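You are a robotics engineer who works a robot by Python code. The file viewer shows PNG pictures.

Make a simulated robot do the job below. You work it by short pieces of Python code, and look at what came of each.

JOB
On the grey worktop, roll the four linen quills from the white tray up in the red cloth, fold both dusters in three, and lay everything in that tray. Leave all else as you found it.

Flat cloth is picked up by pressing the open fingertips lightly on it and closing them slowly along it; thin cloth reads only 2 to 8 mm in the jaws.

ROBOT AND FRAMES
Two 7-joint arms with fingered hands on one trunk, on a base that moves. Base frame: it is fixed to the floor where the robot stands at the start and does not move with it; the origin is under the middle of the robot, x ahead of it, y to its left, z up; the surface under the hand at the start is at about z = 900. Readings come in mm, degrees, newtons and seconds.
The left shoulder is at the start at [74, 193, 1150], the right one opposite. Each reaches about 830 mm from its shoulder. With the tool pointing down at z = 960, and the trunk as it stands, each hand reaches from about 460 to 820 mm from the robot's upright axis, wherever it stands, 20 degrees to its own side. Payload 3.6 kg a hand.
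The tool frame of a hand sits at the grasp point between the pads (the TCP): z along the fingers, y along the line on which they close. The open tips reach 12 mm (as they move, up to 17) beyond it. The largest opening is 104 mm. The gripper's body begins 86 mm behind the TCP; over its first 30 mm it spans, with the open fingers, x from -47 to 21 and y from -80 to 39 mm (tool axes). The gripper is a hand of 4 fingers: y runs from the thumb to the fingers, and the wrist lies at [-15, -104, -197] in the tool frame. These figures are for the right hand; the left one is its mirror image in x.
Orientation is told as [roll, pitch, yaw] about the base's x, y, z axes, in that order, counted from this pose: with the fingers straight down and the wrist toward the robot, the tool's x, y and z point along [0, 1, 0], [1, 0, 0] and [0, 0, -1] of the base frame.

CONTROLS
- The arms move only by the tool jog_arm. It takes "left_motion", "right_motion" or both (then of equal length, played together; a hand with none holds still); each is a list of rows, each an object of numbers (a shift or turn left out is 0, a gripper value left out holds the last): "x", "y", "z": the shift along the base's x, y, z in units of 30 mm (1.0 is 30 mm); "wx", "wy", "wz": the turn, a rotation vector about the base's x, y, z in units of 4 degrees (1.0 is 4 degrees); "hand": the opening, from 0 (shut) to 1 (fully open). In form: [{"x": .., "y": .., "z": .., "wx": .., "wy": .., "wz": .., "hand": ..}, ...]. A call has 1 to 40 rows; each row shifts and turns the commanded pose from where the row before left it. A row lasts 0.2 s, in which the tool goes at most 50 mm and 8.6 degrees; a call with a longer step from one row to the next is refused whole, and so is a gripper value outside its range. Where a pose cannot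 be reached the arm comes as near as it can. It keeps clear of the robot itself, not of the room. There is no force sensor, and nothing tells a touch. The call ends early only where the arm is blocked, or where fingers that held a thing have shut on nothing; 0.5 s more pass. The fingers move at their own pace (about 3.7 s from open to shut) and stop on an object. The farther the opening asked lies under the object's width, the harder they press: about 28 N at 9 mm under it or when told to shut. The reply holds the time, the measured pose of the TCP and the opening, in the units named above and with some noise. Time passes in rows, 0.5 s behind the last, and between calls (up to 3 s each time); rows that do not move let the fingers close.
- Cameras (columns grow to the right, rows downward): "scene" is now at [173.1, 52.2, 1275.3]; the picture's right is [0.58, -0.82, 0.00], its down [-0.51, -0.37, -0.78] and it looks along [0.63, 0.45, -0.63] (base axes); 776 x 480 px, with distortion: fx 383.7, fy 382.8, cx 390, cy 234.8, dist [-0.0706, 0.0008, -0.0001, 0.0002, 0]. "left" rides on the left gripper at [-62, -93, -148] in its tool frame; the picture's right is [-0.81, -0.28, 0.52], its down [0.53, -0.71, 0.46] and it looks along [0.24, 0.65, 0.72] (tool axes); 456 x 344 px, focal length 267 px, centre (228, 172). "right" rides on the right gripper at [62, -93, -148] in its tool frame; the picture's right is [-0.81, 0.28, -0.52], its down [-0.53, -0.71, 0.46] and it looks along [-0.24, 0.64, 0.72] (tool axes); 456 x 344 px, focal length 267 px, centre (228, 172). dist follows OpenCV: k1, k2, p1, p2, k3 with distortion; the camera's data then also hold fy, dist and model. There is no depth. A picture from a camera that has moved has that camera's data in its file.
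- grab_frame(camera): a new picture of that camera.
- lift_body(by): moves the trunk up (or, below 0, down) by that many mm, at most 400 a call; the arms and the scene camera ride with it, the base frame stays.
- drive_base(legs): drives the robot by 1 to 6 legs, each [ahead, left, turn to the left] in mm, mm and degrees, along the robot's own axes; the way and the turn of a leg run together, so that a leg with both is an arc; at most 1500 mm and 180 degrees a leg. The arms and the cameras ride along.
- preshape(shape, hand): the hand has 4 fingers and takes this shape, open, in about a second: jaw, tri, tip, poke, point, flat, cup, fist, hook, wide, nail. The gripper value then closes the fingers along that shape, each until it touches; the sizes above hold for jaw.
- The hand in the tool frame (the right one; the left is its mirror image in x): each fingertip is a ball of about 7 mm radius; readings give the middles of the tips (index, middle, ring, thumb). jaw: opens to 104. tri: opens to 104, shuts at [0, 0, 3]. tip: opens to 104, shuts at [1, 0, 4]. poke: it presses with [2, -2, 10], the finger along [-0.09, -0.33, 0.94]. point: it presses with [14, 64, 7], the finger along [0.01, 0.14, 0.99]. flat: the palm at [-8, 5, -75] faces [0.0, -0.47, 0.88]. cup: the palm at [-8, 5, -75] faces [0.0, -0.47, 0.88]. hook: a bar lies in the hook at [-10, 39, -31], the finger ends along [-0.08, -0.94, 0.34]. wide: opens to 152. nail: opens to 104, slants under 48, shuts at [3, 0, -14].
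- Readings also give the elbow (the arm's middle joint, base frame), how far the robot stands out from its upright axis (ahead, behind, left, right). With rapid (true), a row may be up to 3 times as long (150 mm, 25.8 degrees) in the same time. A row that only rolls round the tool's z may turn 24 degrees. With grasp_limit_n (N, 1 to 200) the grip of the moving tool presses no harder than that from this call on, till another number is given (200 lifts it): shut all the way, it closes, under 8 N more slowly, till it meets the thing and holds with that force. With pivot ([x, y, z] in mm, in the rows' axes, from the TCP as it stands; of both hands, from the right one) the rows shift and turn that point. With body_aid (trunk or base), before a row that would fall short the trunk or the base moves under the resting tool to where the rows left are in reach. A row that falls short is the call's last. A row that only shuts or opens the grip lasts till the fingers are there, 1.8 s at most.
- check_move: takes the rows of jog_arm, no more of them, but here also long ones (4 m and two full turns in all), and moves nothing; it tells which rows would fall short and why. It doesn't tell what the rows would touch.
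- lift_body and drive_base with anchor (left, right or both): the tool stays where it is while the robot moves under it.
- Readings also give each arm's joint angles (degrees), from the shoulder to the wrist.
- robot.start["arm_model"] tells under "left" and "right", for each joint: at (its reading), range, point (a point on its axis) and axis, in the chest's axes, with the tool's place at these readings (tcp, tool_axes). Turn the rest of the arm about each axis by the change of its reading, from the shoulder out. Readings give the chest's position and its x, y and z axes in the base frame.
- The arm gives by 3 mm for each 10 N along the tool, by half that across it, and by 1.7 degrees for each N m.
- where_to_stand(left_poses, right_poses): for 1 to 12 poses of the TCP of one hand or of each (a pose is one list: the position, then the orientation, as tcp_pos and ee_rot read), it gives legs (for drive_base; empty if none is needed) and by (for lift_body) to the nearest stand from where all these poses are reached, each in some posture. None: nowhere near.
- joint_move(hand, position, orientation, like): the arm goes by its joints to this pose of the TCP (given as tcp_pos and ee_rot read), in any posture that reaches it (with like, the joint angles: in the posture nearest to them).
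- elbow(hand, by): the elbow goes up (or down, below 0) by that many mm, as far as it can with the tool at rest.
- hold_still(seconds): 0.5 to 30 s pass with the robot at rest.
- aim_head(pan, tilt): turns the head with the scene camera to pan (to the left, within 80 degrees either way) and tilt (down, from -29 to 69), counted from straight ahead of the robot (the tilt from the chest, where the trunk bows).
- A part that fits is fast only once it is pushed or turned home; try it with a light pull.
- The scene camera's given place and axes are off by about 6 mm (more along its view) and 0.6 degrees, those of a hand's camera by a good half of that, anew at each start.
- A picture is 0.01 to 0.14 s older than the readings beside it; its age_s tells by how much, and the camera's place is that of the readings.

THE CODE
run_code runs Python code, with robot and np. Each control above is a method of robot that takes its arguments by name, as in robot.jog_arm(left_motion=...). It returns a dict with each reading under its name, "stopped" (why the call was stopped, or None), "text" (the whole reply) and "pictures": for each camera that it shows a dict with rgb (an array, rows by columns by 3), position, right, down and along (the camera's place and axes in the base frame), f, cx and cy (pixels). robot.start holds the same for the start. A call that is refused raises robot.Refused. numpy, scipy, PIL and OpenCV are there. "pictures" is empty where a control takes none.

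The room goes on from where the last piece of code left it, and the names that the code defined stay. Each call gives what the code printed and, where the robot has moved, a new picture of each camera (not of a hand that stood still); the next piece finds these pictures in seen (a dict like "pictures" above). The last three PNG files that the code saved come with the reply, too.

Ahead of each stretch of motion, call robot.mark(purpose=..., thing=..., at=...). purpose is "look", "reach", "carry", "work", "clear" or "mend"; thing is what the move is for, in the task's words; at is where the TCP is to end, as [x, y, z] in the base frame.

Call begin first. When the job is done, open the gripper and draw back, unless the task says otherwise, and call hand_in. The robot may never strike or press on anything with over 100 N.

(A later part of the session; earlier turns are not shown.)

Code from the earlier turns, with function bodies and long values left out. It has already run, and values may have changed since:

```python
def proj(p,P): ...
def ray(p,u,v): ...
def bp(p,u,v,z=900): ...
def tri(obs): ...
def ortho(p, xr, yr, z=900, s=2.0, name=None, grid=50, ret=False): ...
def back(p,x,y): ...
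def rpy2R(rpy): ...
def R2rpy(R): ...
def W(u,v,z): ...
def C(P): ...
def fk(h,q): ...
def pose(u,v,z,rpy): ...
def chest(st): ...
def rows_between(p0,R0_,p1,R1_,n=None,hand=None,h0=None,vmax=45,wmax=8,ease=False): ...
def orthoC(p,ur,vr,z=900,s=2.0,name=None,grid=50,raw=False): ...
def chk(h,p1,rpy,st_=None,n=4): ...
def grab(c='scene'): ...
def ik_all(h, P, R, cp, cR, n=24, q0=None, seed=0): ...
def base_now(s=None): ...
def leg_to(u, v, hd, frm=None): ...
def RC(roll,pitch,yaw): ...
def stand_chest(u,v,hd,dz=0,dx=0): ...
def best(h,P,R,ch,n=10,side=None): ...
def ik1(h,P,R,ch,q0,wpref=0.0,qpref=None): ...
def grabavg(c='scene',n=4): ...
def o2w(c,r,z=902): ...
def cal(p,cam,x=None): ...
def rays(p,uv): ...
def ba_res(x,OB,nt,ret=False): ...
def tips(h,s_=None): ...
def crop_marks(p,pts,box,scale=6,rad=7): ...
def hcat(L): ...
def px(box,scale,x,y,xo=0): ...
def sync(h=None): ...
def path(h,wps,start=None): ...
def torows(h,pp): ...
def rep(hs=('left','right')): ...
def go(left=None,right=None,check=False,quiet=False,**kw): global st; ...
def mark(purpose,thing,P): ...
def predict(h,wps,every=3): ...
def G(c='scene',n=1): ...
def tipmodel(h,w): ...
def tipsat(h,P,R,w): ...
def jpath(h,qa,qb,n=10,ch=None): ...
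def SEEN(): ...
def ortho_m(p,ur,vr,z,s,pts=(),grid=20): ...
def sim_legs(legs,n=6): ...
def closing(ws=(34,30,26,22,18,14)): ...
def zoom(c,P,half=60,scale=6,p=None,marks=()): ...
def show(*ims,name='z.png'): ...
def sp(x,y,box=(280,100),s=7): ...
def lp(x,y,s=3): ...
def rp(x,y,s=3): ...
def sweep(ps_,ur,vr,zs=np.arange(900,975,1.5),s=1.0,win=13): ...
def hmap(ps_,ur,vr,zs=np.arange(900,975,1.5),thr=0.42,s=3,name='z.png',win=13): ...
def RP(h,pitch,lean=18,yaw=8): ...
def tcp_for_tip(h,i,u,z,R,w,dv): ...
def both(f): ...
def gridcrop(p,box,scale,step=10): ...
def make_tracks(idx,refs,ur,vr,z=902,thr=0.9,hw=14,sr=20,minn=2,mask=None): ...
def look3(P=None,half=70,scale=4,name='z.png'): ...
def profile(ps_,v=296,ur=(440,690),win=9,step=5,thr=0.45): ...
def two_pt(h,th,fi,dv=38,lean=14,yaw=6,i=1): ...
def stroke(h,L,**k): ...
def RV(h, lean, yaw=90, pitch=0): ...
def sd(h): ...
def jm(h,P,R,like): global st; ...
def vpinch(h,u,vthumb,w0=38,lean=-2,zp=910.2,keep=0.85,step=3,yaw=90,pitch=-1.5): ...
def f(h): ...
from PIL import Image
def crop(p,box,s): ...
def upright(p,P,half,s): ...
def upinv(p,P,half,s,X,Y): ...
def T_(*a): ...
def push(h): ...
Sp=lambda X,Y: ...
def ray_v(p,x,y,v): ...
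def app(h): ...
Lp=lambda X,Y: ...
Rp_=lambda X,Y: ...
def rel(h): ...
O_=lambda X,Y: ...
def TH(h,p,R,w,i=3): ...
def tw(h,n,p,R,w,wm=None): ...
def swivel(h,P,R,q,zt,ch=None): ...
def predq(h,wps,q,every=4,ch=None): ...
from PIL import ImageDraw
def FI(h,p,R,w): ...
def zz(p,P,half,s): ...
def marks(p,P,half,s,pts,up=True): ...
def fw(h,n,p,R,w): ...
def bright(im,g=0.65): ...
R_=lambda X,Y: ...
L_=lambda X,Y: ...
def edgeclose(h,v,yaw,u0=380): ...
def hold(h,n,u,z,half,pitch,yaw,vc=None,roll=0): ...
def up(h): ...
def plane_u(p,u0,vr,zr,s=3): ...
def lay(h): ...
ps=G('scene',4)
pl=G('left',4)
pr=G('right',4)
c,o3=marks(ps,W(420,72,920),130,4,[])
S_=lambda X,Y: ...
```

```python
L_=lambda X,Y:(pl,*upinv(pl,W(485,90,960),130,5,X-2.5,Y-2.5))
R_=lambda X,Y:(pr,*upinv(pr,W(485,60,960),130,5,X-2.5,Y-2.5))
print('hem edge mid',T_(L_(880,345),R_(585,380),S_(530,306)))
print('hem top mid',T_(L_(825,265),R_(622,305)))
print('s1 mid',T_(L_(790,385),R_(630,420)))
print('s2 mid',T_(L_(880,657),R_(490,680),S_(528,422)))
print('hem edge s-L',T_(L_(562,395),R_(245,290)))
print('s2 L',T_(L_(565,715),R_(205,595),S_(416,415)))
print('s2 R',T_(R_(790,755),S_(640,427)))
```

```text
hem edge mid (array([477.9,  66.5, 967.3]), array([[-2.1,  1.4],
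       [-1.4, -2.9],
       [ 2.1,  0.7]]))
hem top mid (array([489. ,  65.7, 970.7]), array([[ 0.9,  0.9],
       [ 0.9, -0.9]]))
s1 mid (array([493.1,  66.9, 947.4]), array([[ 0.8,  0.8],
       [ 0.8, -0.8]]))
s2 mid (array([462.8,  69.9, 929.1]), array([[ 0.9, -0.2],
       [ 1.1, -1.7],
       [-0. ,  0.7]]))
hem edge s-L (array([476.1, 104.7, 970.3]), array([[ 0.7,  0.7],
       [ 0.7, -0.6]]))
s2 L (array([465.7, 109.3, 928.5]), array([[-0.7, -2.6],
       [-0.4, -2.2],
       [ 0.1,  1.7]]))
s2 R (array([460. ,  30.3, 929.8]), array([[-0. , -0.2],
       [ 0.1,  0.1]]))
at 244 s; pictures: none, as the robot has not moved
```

```python
Lw=[hold('left',4,523,970,102,-16,14)];Rw=[hold('right',4,543,970,101,-16,14)]
mark('work','yellow duster',Lw[-1][1])
ok=go(left=Lw,right=Rw)
ps=G('scene',4);pl=G('left',4);pr=G('right',4)
c,o3=marks(ps,W(440,72,920),120,5,[]);show(c);print(o3)
```

```text
left tcp [522.3 173.1 969.2] rpy [  0.2 -16.  -14.2] w 0.0 err [-0.7 -0.9 -0.8] elbow [ 183.   438.1 1162. ] q [122.0, 36.0, -98.0, 89.0, 48.0, -47.0, 60.0]
   tips [[523.6, 163.1, 965.5], [527.3, 184.4, 966.0], [528.1, 200.2, 967.9], [519.2, 175.6, 966.1]]
right tcp [542.  -28.6 969.3] rpy [ -0.2 -15.9  14.1] w 0.0 err [-1.   0.4 -0.7] elbow [ 176.8 -269.7 1126. ] q [113.0, 37.0, -84.0, 84.0, 50.0, -49.0, 46.0]
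   tips [[543.3, -23.1, 965.6], [546.5, -39.2, 966.1], [549.4, -55.8, 968.0], [535.7, -30.8, 963.7]]
t 245.0 chest z 1162.5 stopped None
(279, 69)
at 245 s; pictures: scene, right, left, z.png
```

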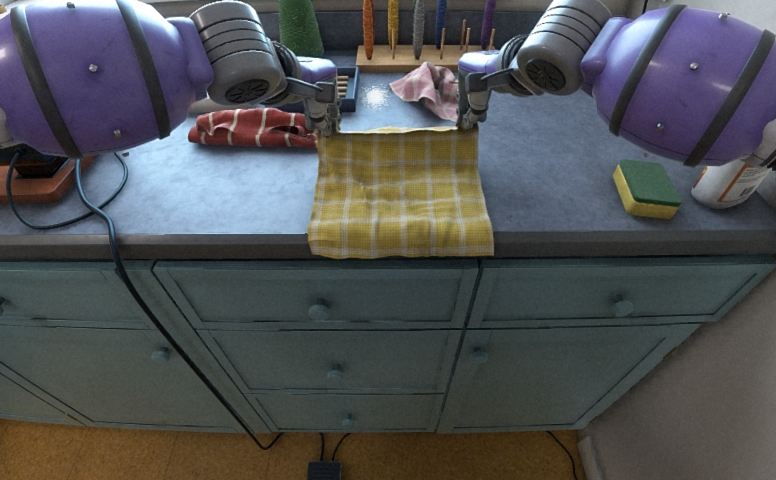

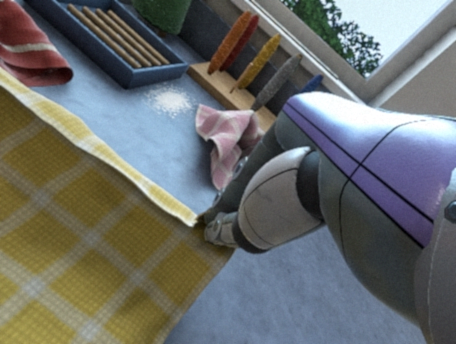

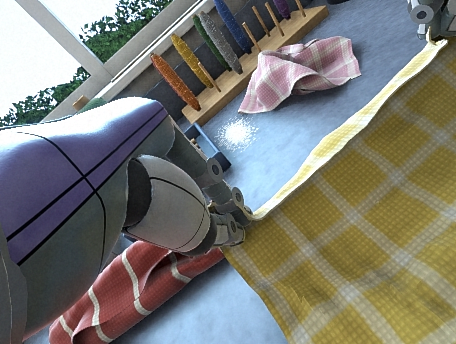

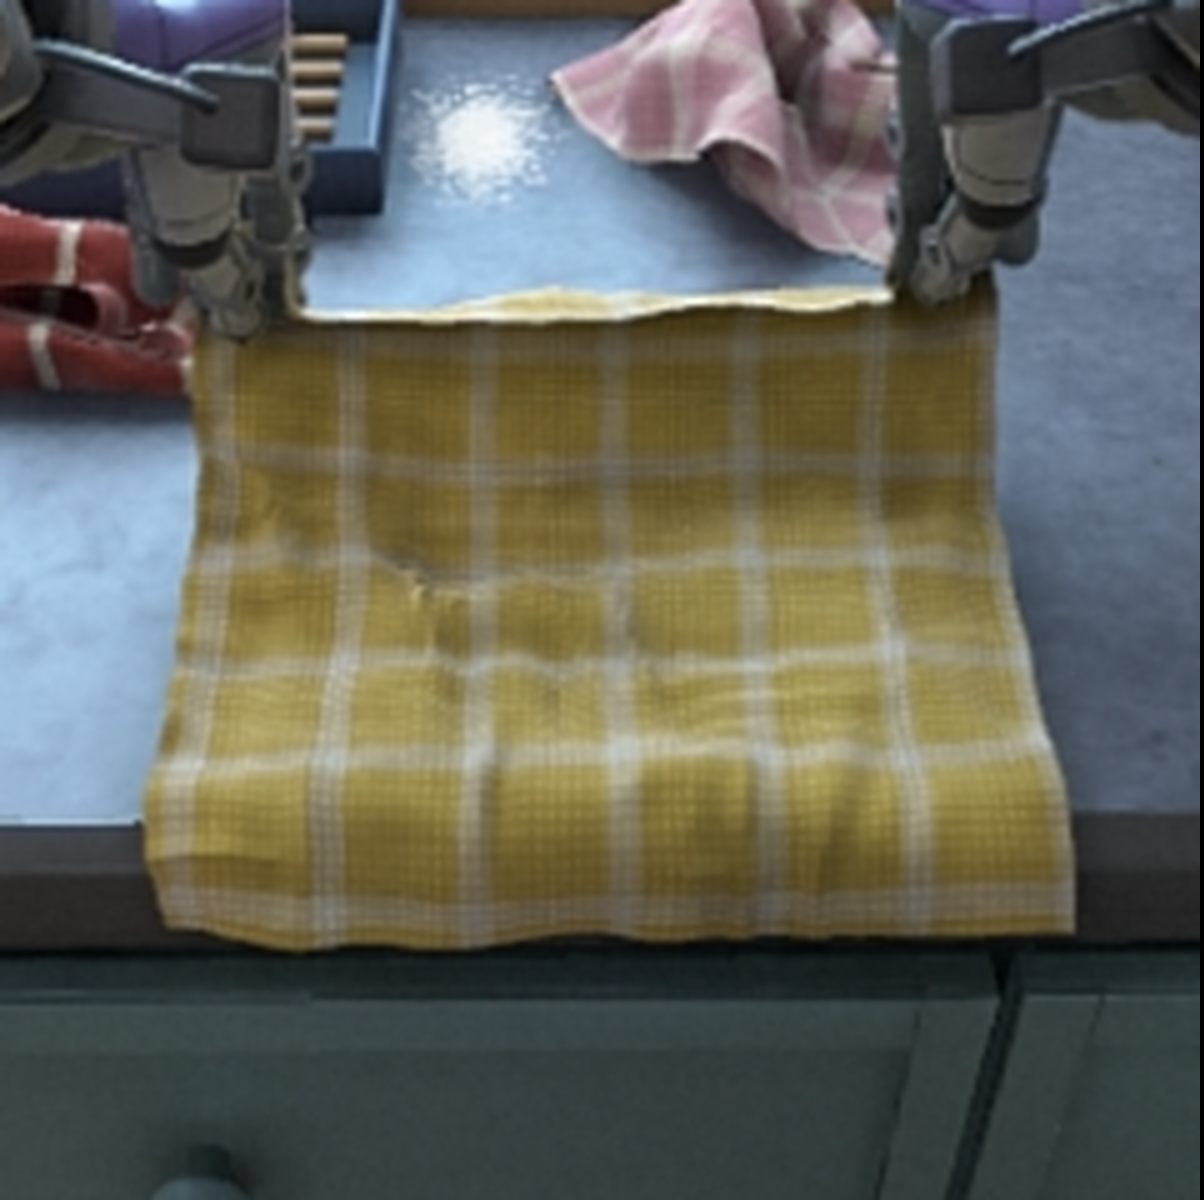

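```python
S_=lambda X,Y:(ps,279+X/5-0.5,69+Y/5-0.5)
for nm,q in (('s4 L',(205,672)),('s4 M',(622,660)),('s4 R',(1015,660)),('s5 L',(182,768)),('s5 M',(622,750)),('s5 R',(1035,745)),('e L',(168,925)),('e M',(630,938)),('e R',(1075,932))):
    print(nm,[np.round(C(bp(ps,*S_(*q)[1:],z)),0).tolist() for z in (905,915,890)])
Lw=[hold('left',2,519,950,102,-16,14),hold('left',2,507,940,102,-16,14),hold('left',2,492,932,102,-16,14),hold('left',3,476,919,102,-16,14)]
Rw=[hold('right',2,530,960,101,-16,14),hold('right',2,505,955,101,-16,14),hold('right',2,478,944,101,-16,14),hold('right',3,455,919,101,-16,14)]
mark('work','yellow duster',Lw[-1][1])
ok=go(left=Lw,right=Rw)
ps=G('scene',4);pl=G('left',4);pr=G('right',4)
c,o3=marks(ps,W(440,72,920),120,5,[]);show(c);print(o3)
upright(pl,W(460,90,915),150,4).save('a.png');upright(pr,W(460,60,915),150,4).save('b.png')
```

```text
s4 L [[430.0, 184.0, 905.0], [419.0, 181.0, 915.0], [447.0, 188.0, 890.0]]
s4 M [[434.0, 67.0, 905.0], [423.0, 67.0, 915.0], [451.0, 66.0, 890.0]]
s4 R [[433.0, -44.0, 905.0], [422.0, -40.0, 915.0], [450.0, -50.0, 890.0]]
s5 L [[392.0, 185.0, 905.0], [382.0, 182.0, 915.0], [407.0, 189.0, 890.0]]
s5 M [[398.0, 68.0, 905.0], [387.0, 68.0, 915.0], [413.0, 67.0, 890.0]]
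s5 R [[399.0, -44.0, 905.0], [388.0, -40.0, 915.0], [414.0, -49.0, 890.0]]
e L [[337.0, 182.0, 905.0], [328.0, 179.0, 915.0], [350.0, 186.0, 890.0]]
e M [[331.0, 68.0, 905.0], [323.0, 69.0, 915.0], [344.0, 67.0, 890.0]]
e R [[332.0, -41.0, 905.0], [324.0, -38.0, 915.0], [345.0, -47.0, 890.0]]
left tcp [475.2 173.4 919.6] rpy [  0.2 -16.2 -14.2] w 0.0 err [-0.8 -0.6  0.6] elbow [ 167.   460.6 1130. ] q [115.0, 40.0, -98.0, 101.0, 35.0, -51.0, 69.0]
   tips [[476.5, 163.4, 915.9], [480.2, 184.7, 916.4], [481.0, 200.5, 918.3], [472.1, 175.9, 916.5]]
right tcp [454.2 -28.6 919.6] rpy [ -0.3 -16.1  14.1] w 0.0 err [-0.8  0.4  0.6] elbow [ 138.6 -314.2 1098. ] q [105.0, 47.0, -85.0, 107.0, 34.0, -55.0, 62.0]
   tips [[455.5, -23.0, 915.9], [458.9, -38.2, 915.4], [461.6, -55.7, 918.4], [447.9, -30.7, 914.0]]
t 247.2 chest z 1162.1 stopped None
(279, 69)
at 247 s; pictures: scene, right, left, z.png, a.png, b.png
```

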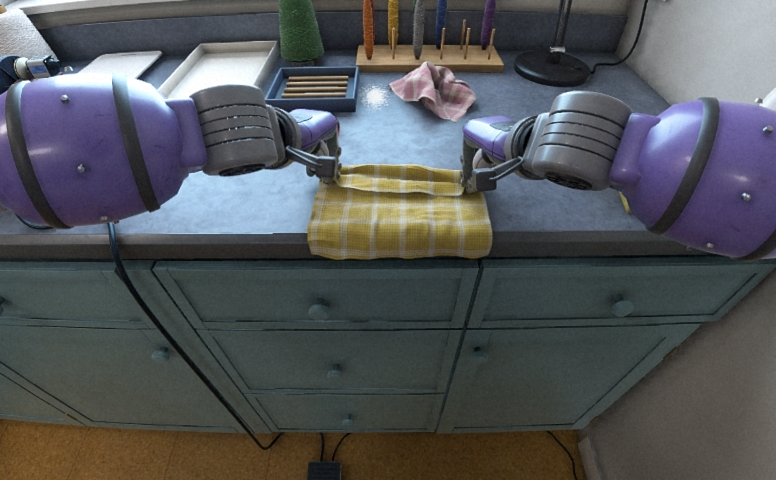

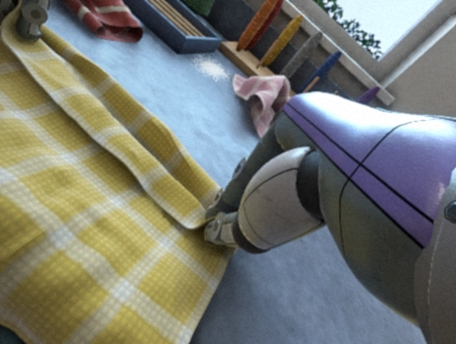

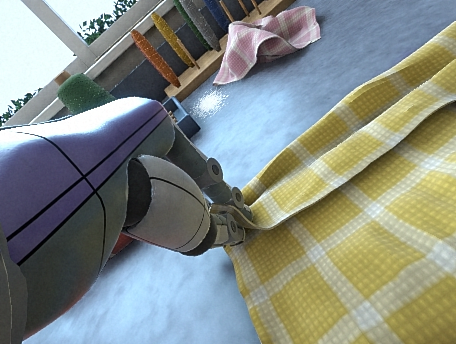

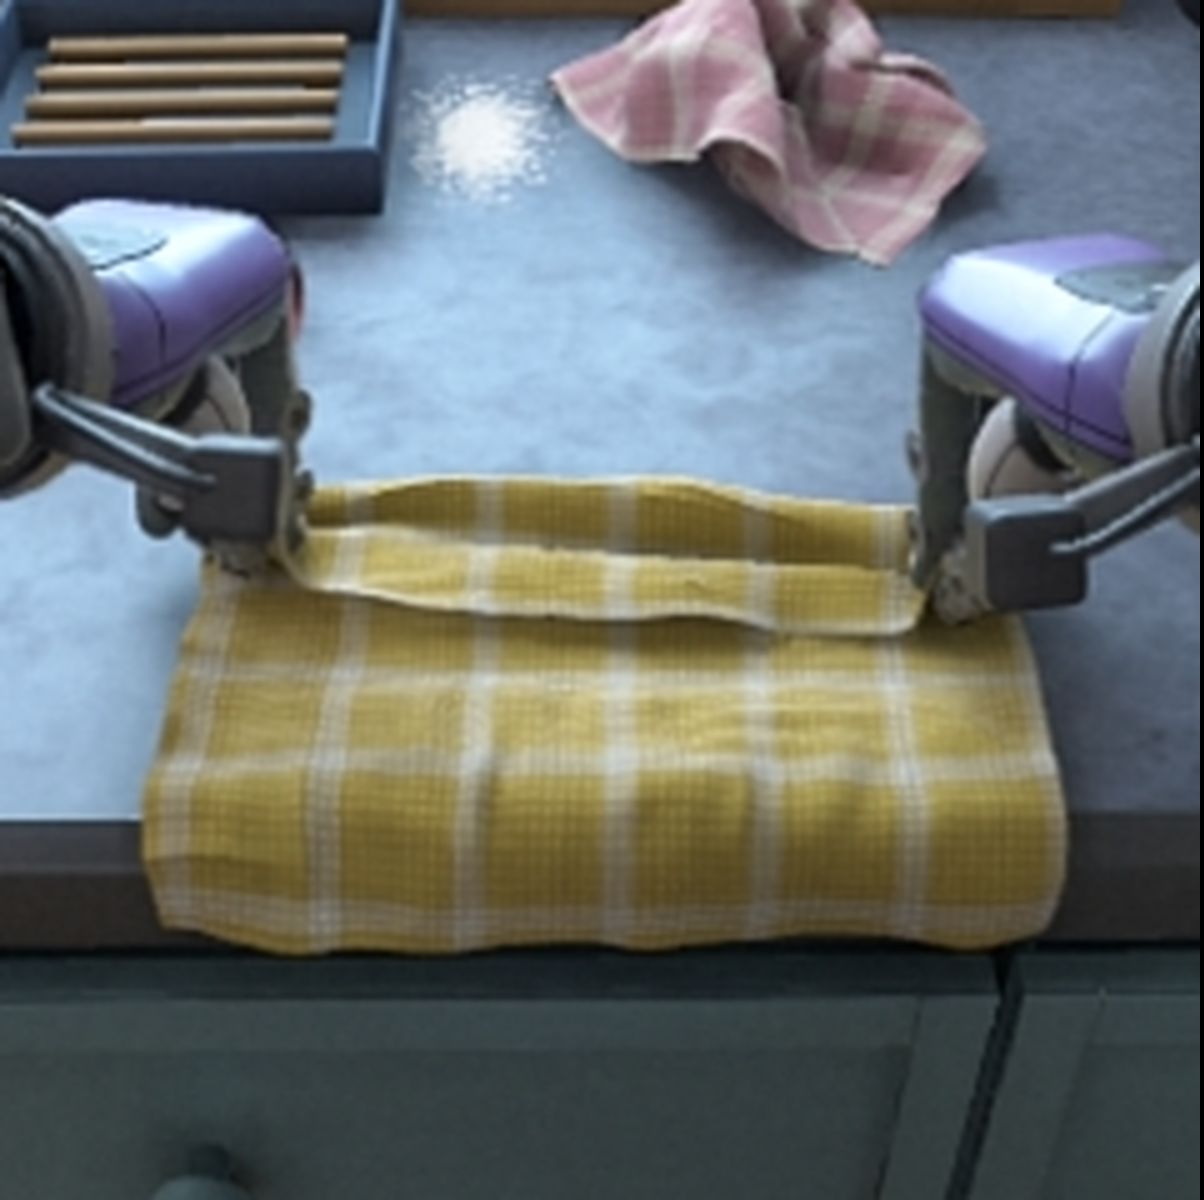

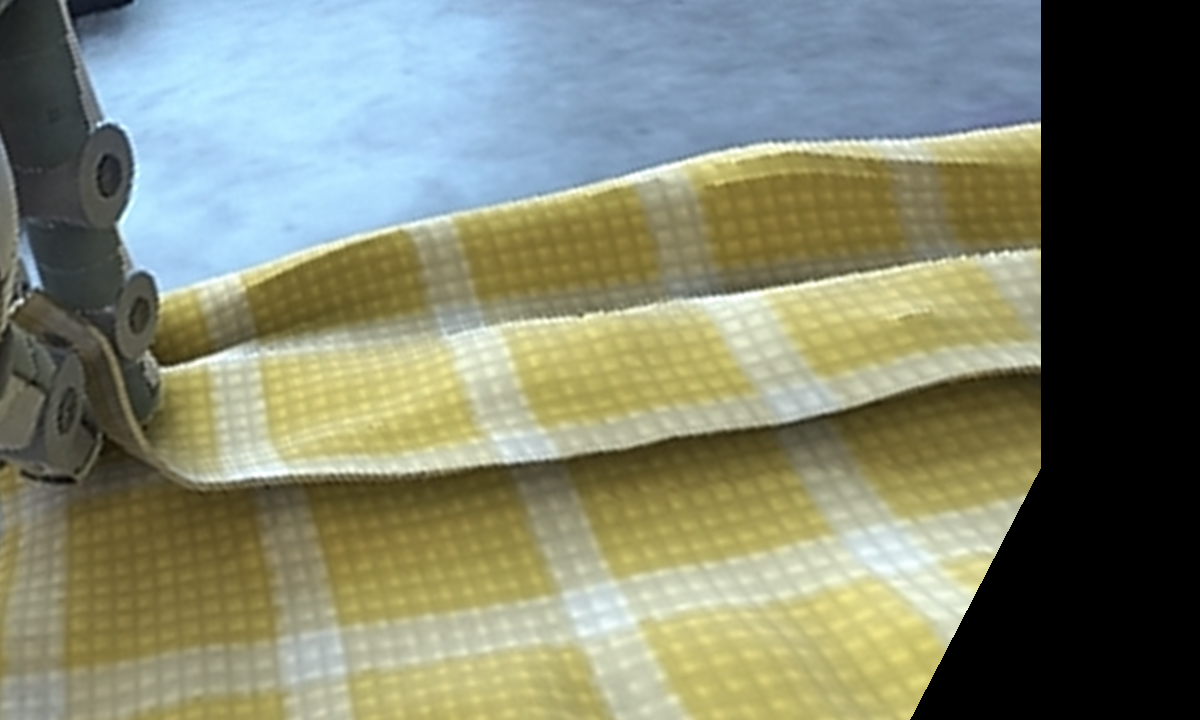

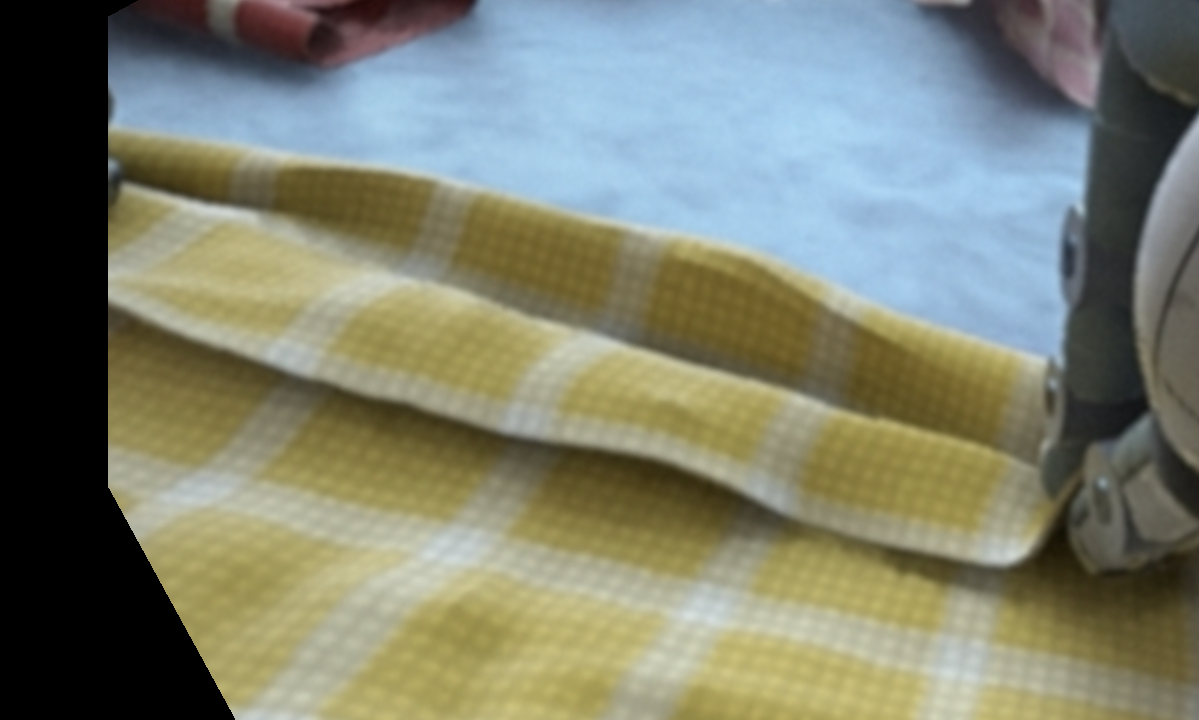

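```python
L_=lambda X,Y:(pl,*upinv(pl,W(460,90,915),150,4,X-2,Y-2))
R_=lambda X,Y:(pr,*upinv(pr,W(460,60,915),150,4,X-2,Y-2))
print('hem edge mid',T_(L_(805,418),R_(530,437),S_(622,617)))
print('hem top mid',T_(L_(735,298),R_(590,340),S_(622,555)))
print('loop mid',T_(L_(660,175),R_(645,235),S_(620,480)))
print('hem edge L1',T_(L_(527,460),R_(290,372),S_(480,610)))
print('hem edge L2',T_(L_(247,485),S_(345,593)))
print('hem edge R1',T_(R_(775,510),S_(760,632)),'R2',T_(R_(1005,565),S_(895,633)))
print('s4 mid',T_(L_(878,548),R_(460,548),S_(620,680)))
print('s4 L1',T_(L_(597,610),R_(205,488),S_(480,682)),'L2',T_(L_(312,655),S_(337,680)),'R1',T_(R_(705,610),S_(760,688)),'R2',T_(R_(965,655),S_(897,685)))
for v in (140,72,0): profile([pl,pr,ps],v=v,ur=(370,540))
```

```text
hem edge mid (array([446.9,  66.1, 908.3]), array([[-0.4, -0.3],
       [ 0.6, -1.1],
       [ 0.2,  0.7]]))
hem top mid (array([467.6,  65.4, 914.4]), array([[-0.2,  0.4],
       [ 0.8, -1.4],
       [ 0.3,  0.7]]))
loop mid (array([492.1,  65.5, 923.2]), array([[-0.1,  0.7],
       [ 1.1, -1.5],
       [ 0.3,  0.7]]))
hem edge L1 (array([449.3, 106.3, 909.3]), array([[-0.2,  0.5],
       [ 1. , -1.5],
       [ 0.3,  0.7]]))
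hem edge L2 (array([457.1, 146.6, 910.2]), array([[ 0.4, -1.6],
       [-0.6,  0.4]]))
hem edge R1 (array([450.5,  26. , 900. ]), array([[ 0.4, -0.8],
       [ 0.1,  0.4]])) R2 (array([452.3, -14.2, 897.4]), array([[ 0.2, -1.6],
       [ 0.4,  0.6]]))
s4 mid (array([427.8,  67.3, 901.9]), array([[ 0.5,  0.5],
       [ 1.1, -1.3],
       [ 0.1,  0.4]]))
s4 L1 (array([427.9, 105.8, 902.1]), array([[-0.6,  0.9],
       [-0.1, -0.7],
       [ 0.6,  0.1]])) L2 (array([429.1, 145.3, 903.2]), array([[-1. ,  2.6],
       [ 1. , -0.5]])) R1 (array([423.4,  28.7, 903.5]), array([[-0. ,  0.1],
       [-0. , -0. ]])) R2 (array([427.6, -10.4, 900.5]), array([[ 0. ,  0.1],
       [-0. , -0. ]]))
[(390, 10), (395, 10), (400, 10), (405, 9), (410, 9), (415, 7), (425, 7), (430, 4), (435, 3), (440, 3), (445, 15), (450, 22), (455, 16), (460, 13), (465, 10), (470, 9), (475, 9), (480, 10), (485, 9), (490, 6), (495, 15), (500, 13), (505, 13), (510, 12), (515, 10)]
[(430, 3), (435, 3), (445, 33), (450, 12), (455, 12), (460, 13), (465, 13), (485, 10), (490, 19), (495, 18), (500, 18), (505, 15), (510, 12), (515, 9), (520, 6)]
[(385, 9), (390, 9), (395, 7), (400, 9), (405, 9), (425, 16), (430, 15), (435, 16), (440, 15), (445, 12), (480, 21), (485, 18), (490, 15), (495, 10), (500, 9), (505, 6), (510, 3), (515, 0), (530, 3), (535, 1)]
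at 247 s; pictures: none, as the robot has not moved
```

```python
def relz(h,uf,v):
    s=1 if h=='left' else -1
    return [fw(h,2,(uf,v,914.5),RC(0,-14,-s*14),0),fw(h,3,(uf,v,914),RC(0,-2,-s*12),18),fw(h,3,(uf-3,v,914),RC(0,6,-s*10),36),
            fw(h,3,(uf-32,v,915),RC(0,6,-s*10),52),fw(h,3,(402,v,945),RC(0,-12,-s*10),62),fw(h,4,(390,v,935),RC(0,-40,-s*10),62)]
Lw=relz('left',465,174);Rw=relz('right',448,-31)
mark('clear','yellow duster',Lw[-1][1])
ok=go(left=Lw,right=Rw)
ps=G('scene',4);pl=G('left',4);pr=G('right',4)
c,o3=marks(ps,W(440,72,920),120,5,[]);show(c);print(o3)
upright(pl,W(420,110,905),170,4).save('a.png');upright(pr,W(420,30,905),170,4).save('b.png')
```

```text
left tcp [357.9 176.8 913.9] rpy [ -0.1 -40.1  -9.9] w 61.1 err [-0.7 -0.3 -0.5] elbow [ 122.   501.9 1083. ] q [104.0, 50.0, -108.0, 133.0, -19.0, -76.0, 102.0]
   tips [[388.2, 165.7, 935.3], [391.2, 182.2, 935.9], [391.2, 198.4, 938.2], [330.3, 181.4, 886.6]]
right tcp [357.5 -34.2 913.5] rpy [  0.3 -40.1   9.6] w 61.4 err [-1.1 -0.2 -0.9] elbow [  72.5 -355.4 1054. ] q [88.0, 58.0, -91.0, 134.0, -21.0, -67.0, 94.0]
   tips [[388.0, -23.6, 935.3], [390.0, -39.1, 935.5], [390.5, -57.5, 937.8], [330.3, -38.6, 886.0]]
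t 251.2 chest z 1162.1 stopped None
(279, 69)
at 251 s; pictures: scene, right, left, z.png, a.png, b.png
```

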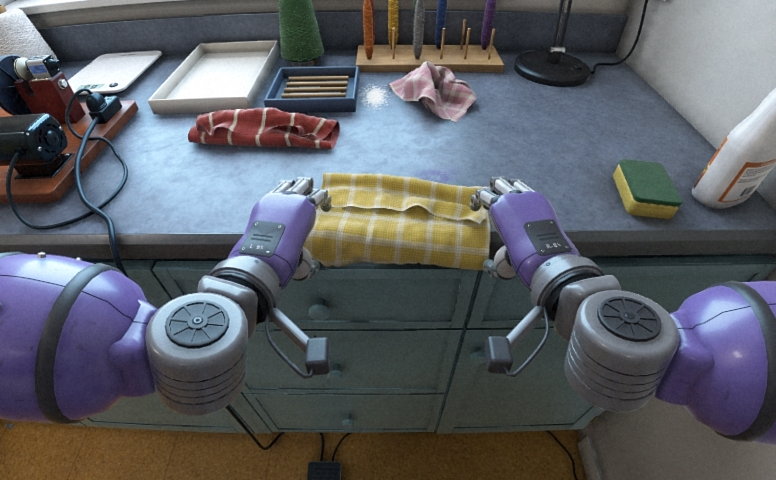

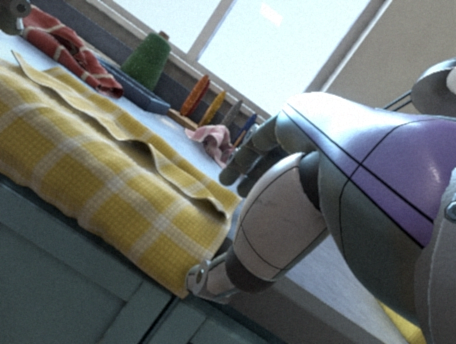

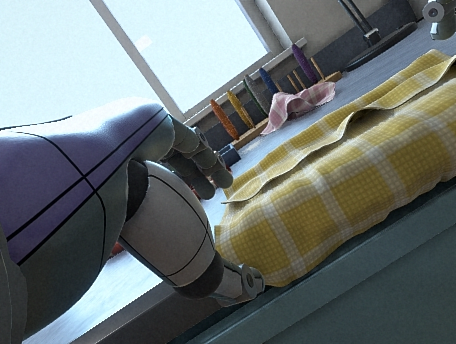

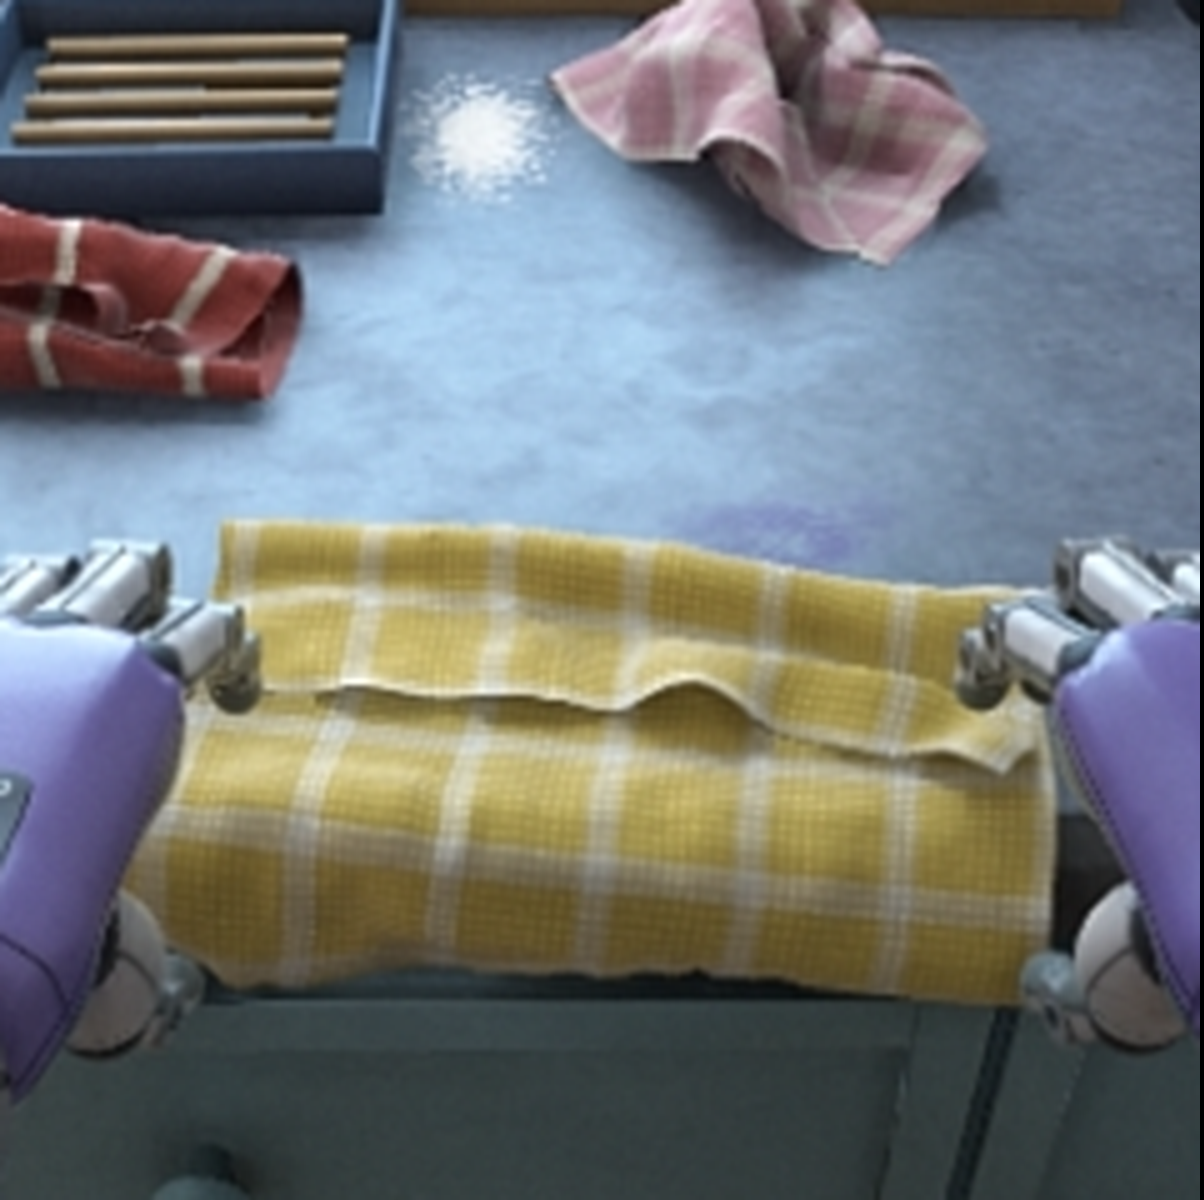

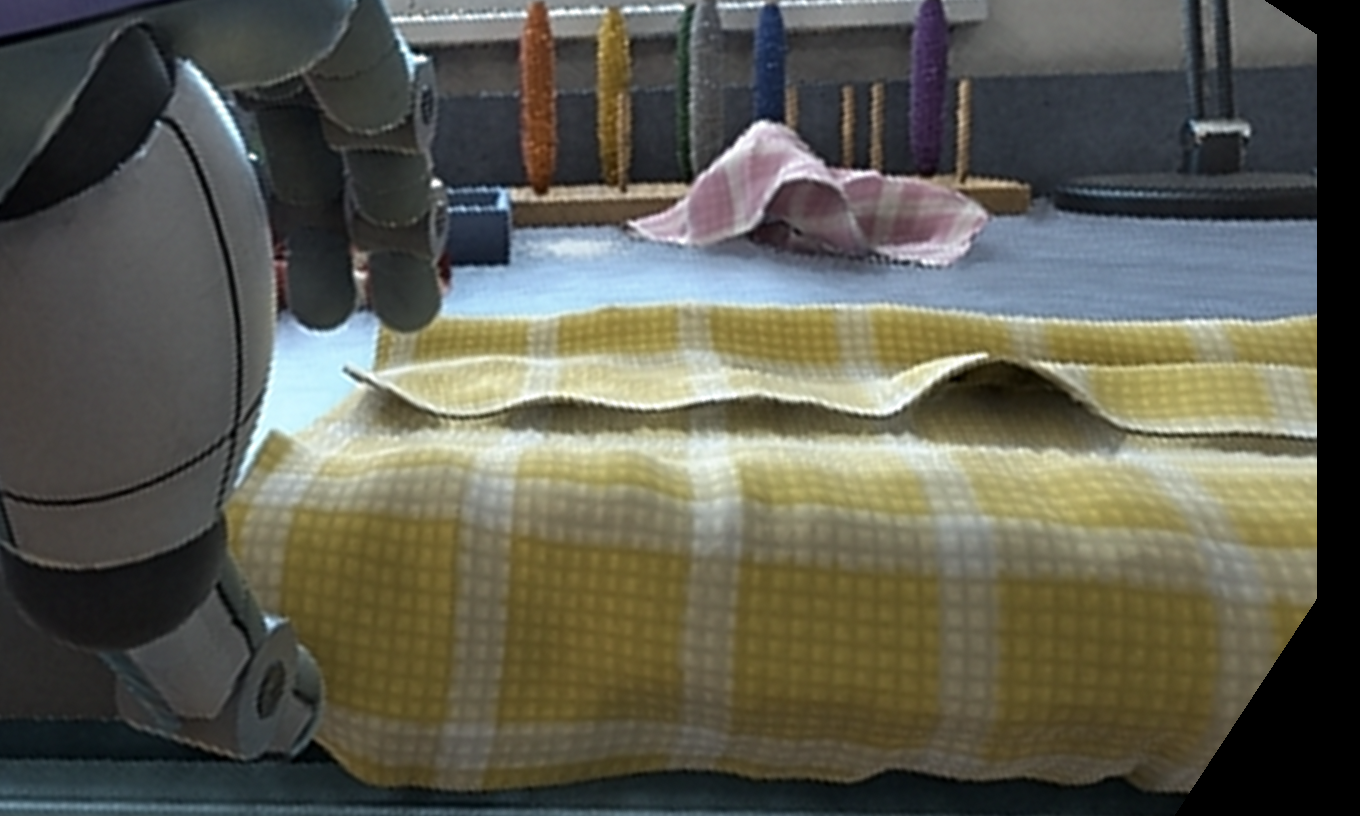

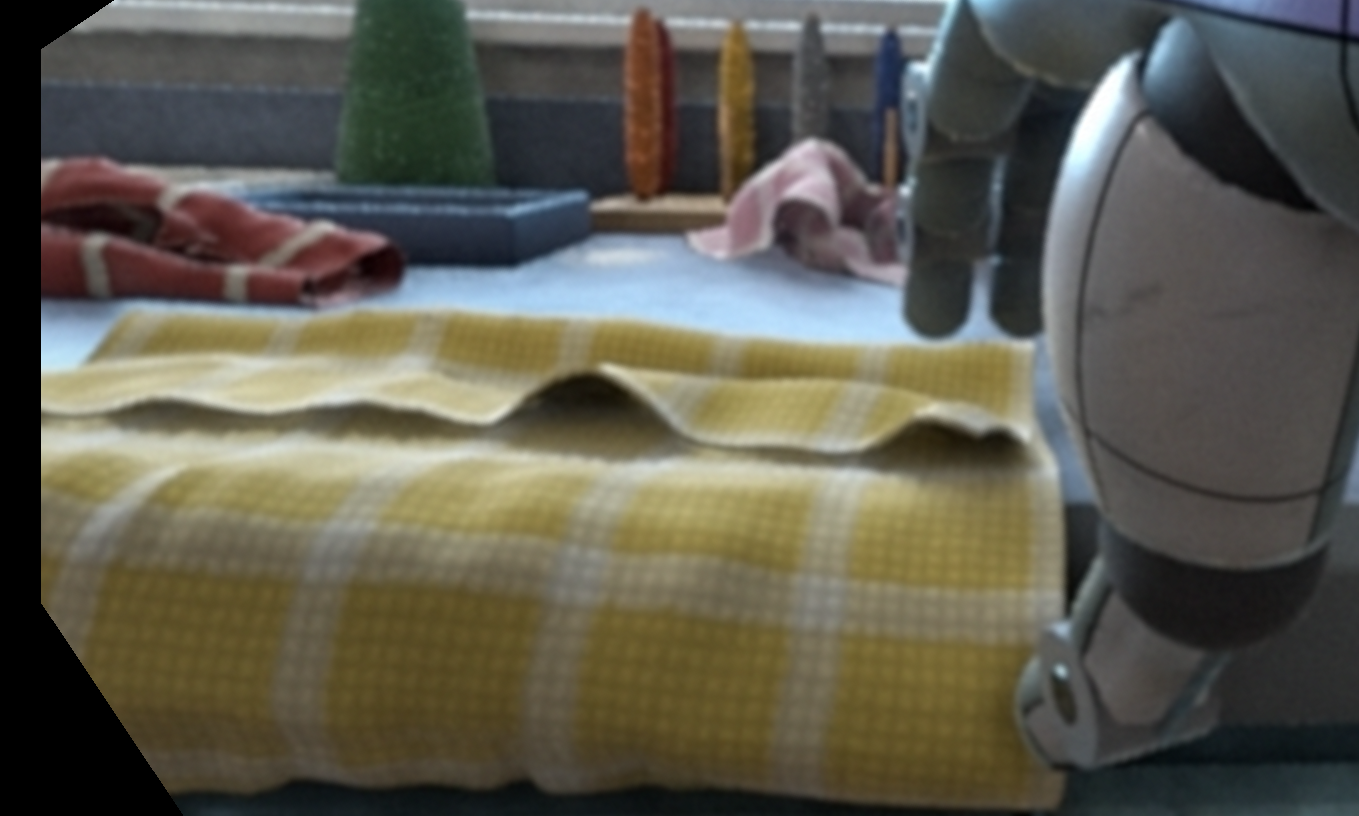

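```python
L_=lambda X,Y:(pl,*upinv(pl,W(420,110,905),170,4,X-2,Y-2))
R_=lambda X,Y:(pr,*upinv(pr,W(420,30,905),170,4,X-2,Y-2))
for nm,q,z in (('fold L',(245,523),915),('fold L1',(372,527),915),('fold M',(640,545),915),('fold R1',(905,588),912),('edge L1',(342,688),908),('edge M',(620,708),908),('edge R1',(897,755),908),
               ('s4 L0',(200,718),904),('s4 L1',(325,725),904),('s4 M',(608,750),904),('s4 R1',(897,775),904),('s4 R0',(1040,780),904)):
    print(nm,np.round(C(bp(ps,*S_(*q)[1:],z)),0))
print('fold L0',T_(L_(400,325),R_(140,313),S_(245,523)),'fold M',T_(L_(850,308),R_(578,320),S_(640,545)),'fold R1',T_(L_(1210,322),R_(875,345),S_(905,588)))
print('s5 M',T_(L_(965,545),R_(590,580),S_(597,868)),'s5 L1',T_(L_(487,490),R_(90,535),S_(303,830)),'s5 R1',T_(R_(825,605),S_(895,897)))
print('e M',T_(L_(965,775),R_(555,790),S_(588,970)),'e L1',T_(L_(465,790),S_(290,985)),'e R1',T_(R_(800,800),S_(888,995)))
```

```text
fold L [485. 177. 915.]
fold L1 [483. 139. 915.]
fold M [473.  61. 915.]
fold R1 [456. -15. 912.]
edge L1 [420. 144. 908.]
edge M [411.  68. 908.]
edge R1 [392.  -5. 908.]
s4 L0 [412. 183. 904.]
s4 L1 [409. 148. 904.]
s4 M [398.  72. 904.]
s4 R1 [388.  -5. 904.]
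s4 R0 [386. -42. 904.]
fold L0 (array([482.3, 178.7, 914.6]), array([[-0.6, -0.8],
       [ 2.6,  1.1],
       [-1.3,  1.4]])) fold M (array([465.9,  61.6, 918.6]), array([[-0.9,  0.8],
       [ 2.4, -0.3],
       [-0.4,  1.1]])) fold R1 (array([447.4, -14. , 916.9]), array([[-2.2,  1.7],
       [ 1.8, -1. ],
       [ 0.6,  1.4]]))
s5 M (array([391.4,  59.4, 877.3]), array([[  6.3,   7.7],
       [-17.5, -11. ],
       [ 10.9,  -6.2]])) s5 L1 (array([399. , 150.6, 885.4]), array([[ 8.1,  7.3],
       [-9.9, -8.6],
       [ 3.5, -6.1]])) s5 R1 (array([360.6,  -2.9, 886.2]), array([[-0.1, -0. ],
       [ 0.1, -0. ]]))
e M (array([387.9,  62.3, 834. ]), array([[  1.1,   7.1],
       [-14.5,  -7. ],
       [  9.8,  -4.4]])) e L1 (array([356.4, 157.3, 856.4]), array([[-1.4,  0.4],
       [ 0.7,  0.2]])) e R1 (array([347.6,  -1. , 860.1]), array([[ 2.8, -0.1],
       [-1.1,  0.7]]))
at 251 s; pictures: none, as the robot has not moved
```

```python
def slide(h,v,u0,u1,vh):
    s=1 if h=='left' else -1;R=RP(h,8,8,8)
    return [fw(h,3,(405,(v+vh)/2+s*10,975),RC(0,-22,-s*10),52),fw(h,4,(u0,v,940),R,44),fw(h,2,(u0,v,909.5),R,44),fw(h,4,(u1,v,909.5),R,44),fw(h,2,(u1,v,940),R,50),
            fw(h,4,(415,vh,955),RC(0,-12,-s*10),60),fw(h,4,(388,vh,932),RC(0,-42,-s*10),60)]
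Lw=slide('left',140,476,500,168);Rw=slide('right',2,453,494,-26)
mark('work','yellow duster',Lw[3][1])
ok=go(left=Lw,right=Rw)
ps=G('scene',4);pl=G('left',4);pr=G('right',4)
c,o3=marks(ps,W(440,72,920),120,5,[]);show(c);print(o3)
upright(pl,W(420,110,905),170,4).save('a.png');upright(pr,W(420,30,905),170,4).save('b.png')
```

```text
left tcp [357.6 170.1 910.7] rpy [  0.  -42.2  -9.9] w 58.7 err [-0.4 -0.7 -0.3] elbow [ 128.5  493.5 1080. ] q [103.0, 48.0, -111.0, 132.0, -23.0, -78.0, 104.0]
   tips [[386.3, 159.3, 932.7], [389.3, 175.5, 932.4], [389.1, 191.6, 935.7], [331.8, 174.0, 882.6]]
right tcp [357.1 -28.3 910. ] rpy [  0.  -42.   10.2] w 57.8 err [-1.   0.4 -1. ] elbow [  75.3 -351.8 1050. ] q [87.0, 57.0, -93.0, 133.0, -25.0, -68.0, 96.0]
   tips [[386.2, -16.7, 931.3], [388.4, -34.1, 931.5], [389.2, -51.2, 934.8], [332.2, -33.3, 882.5]]
t 256.2 chest z 1163.2 stopped None
(279, 70)
at 256 s; pictures: scene, right, left, z.png, a.png, b.png
```

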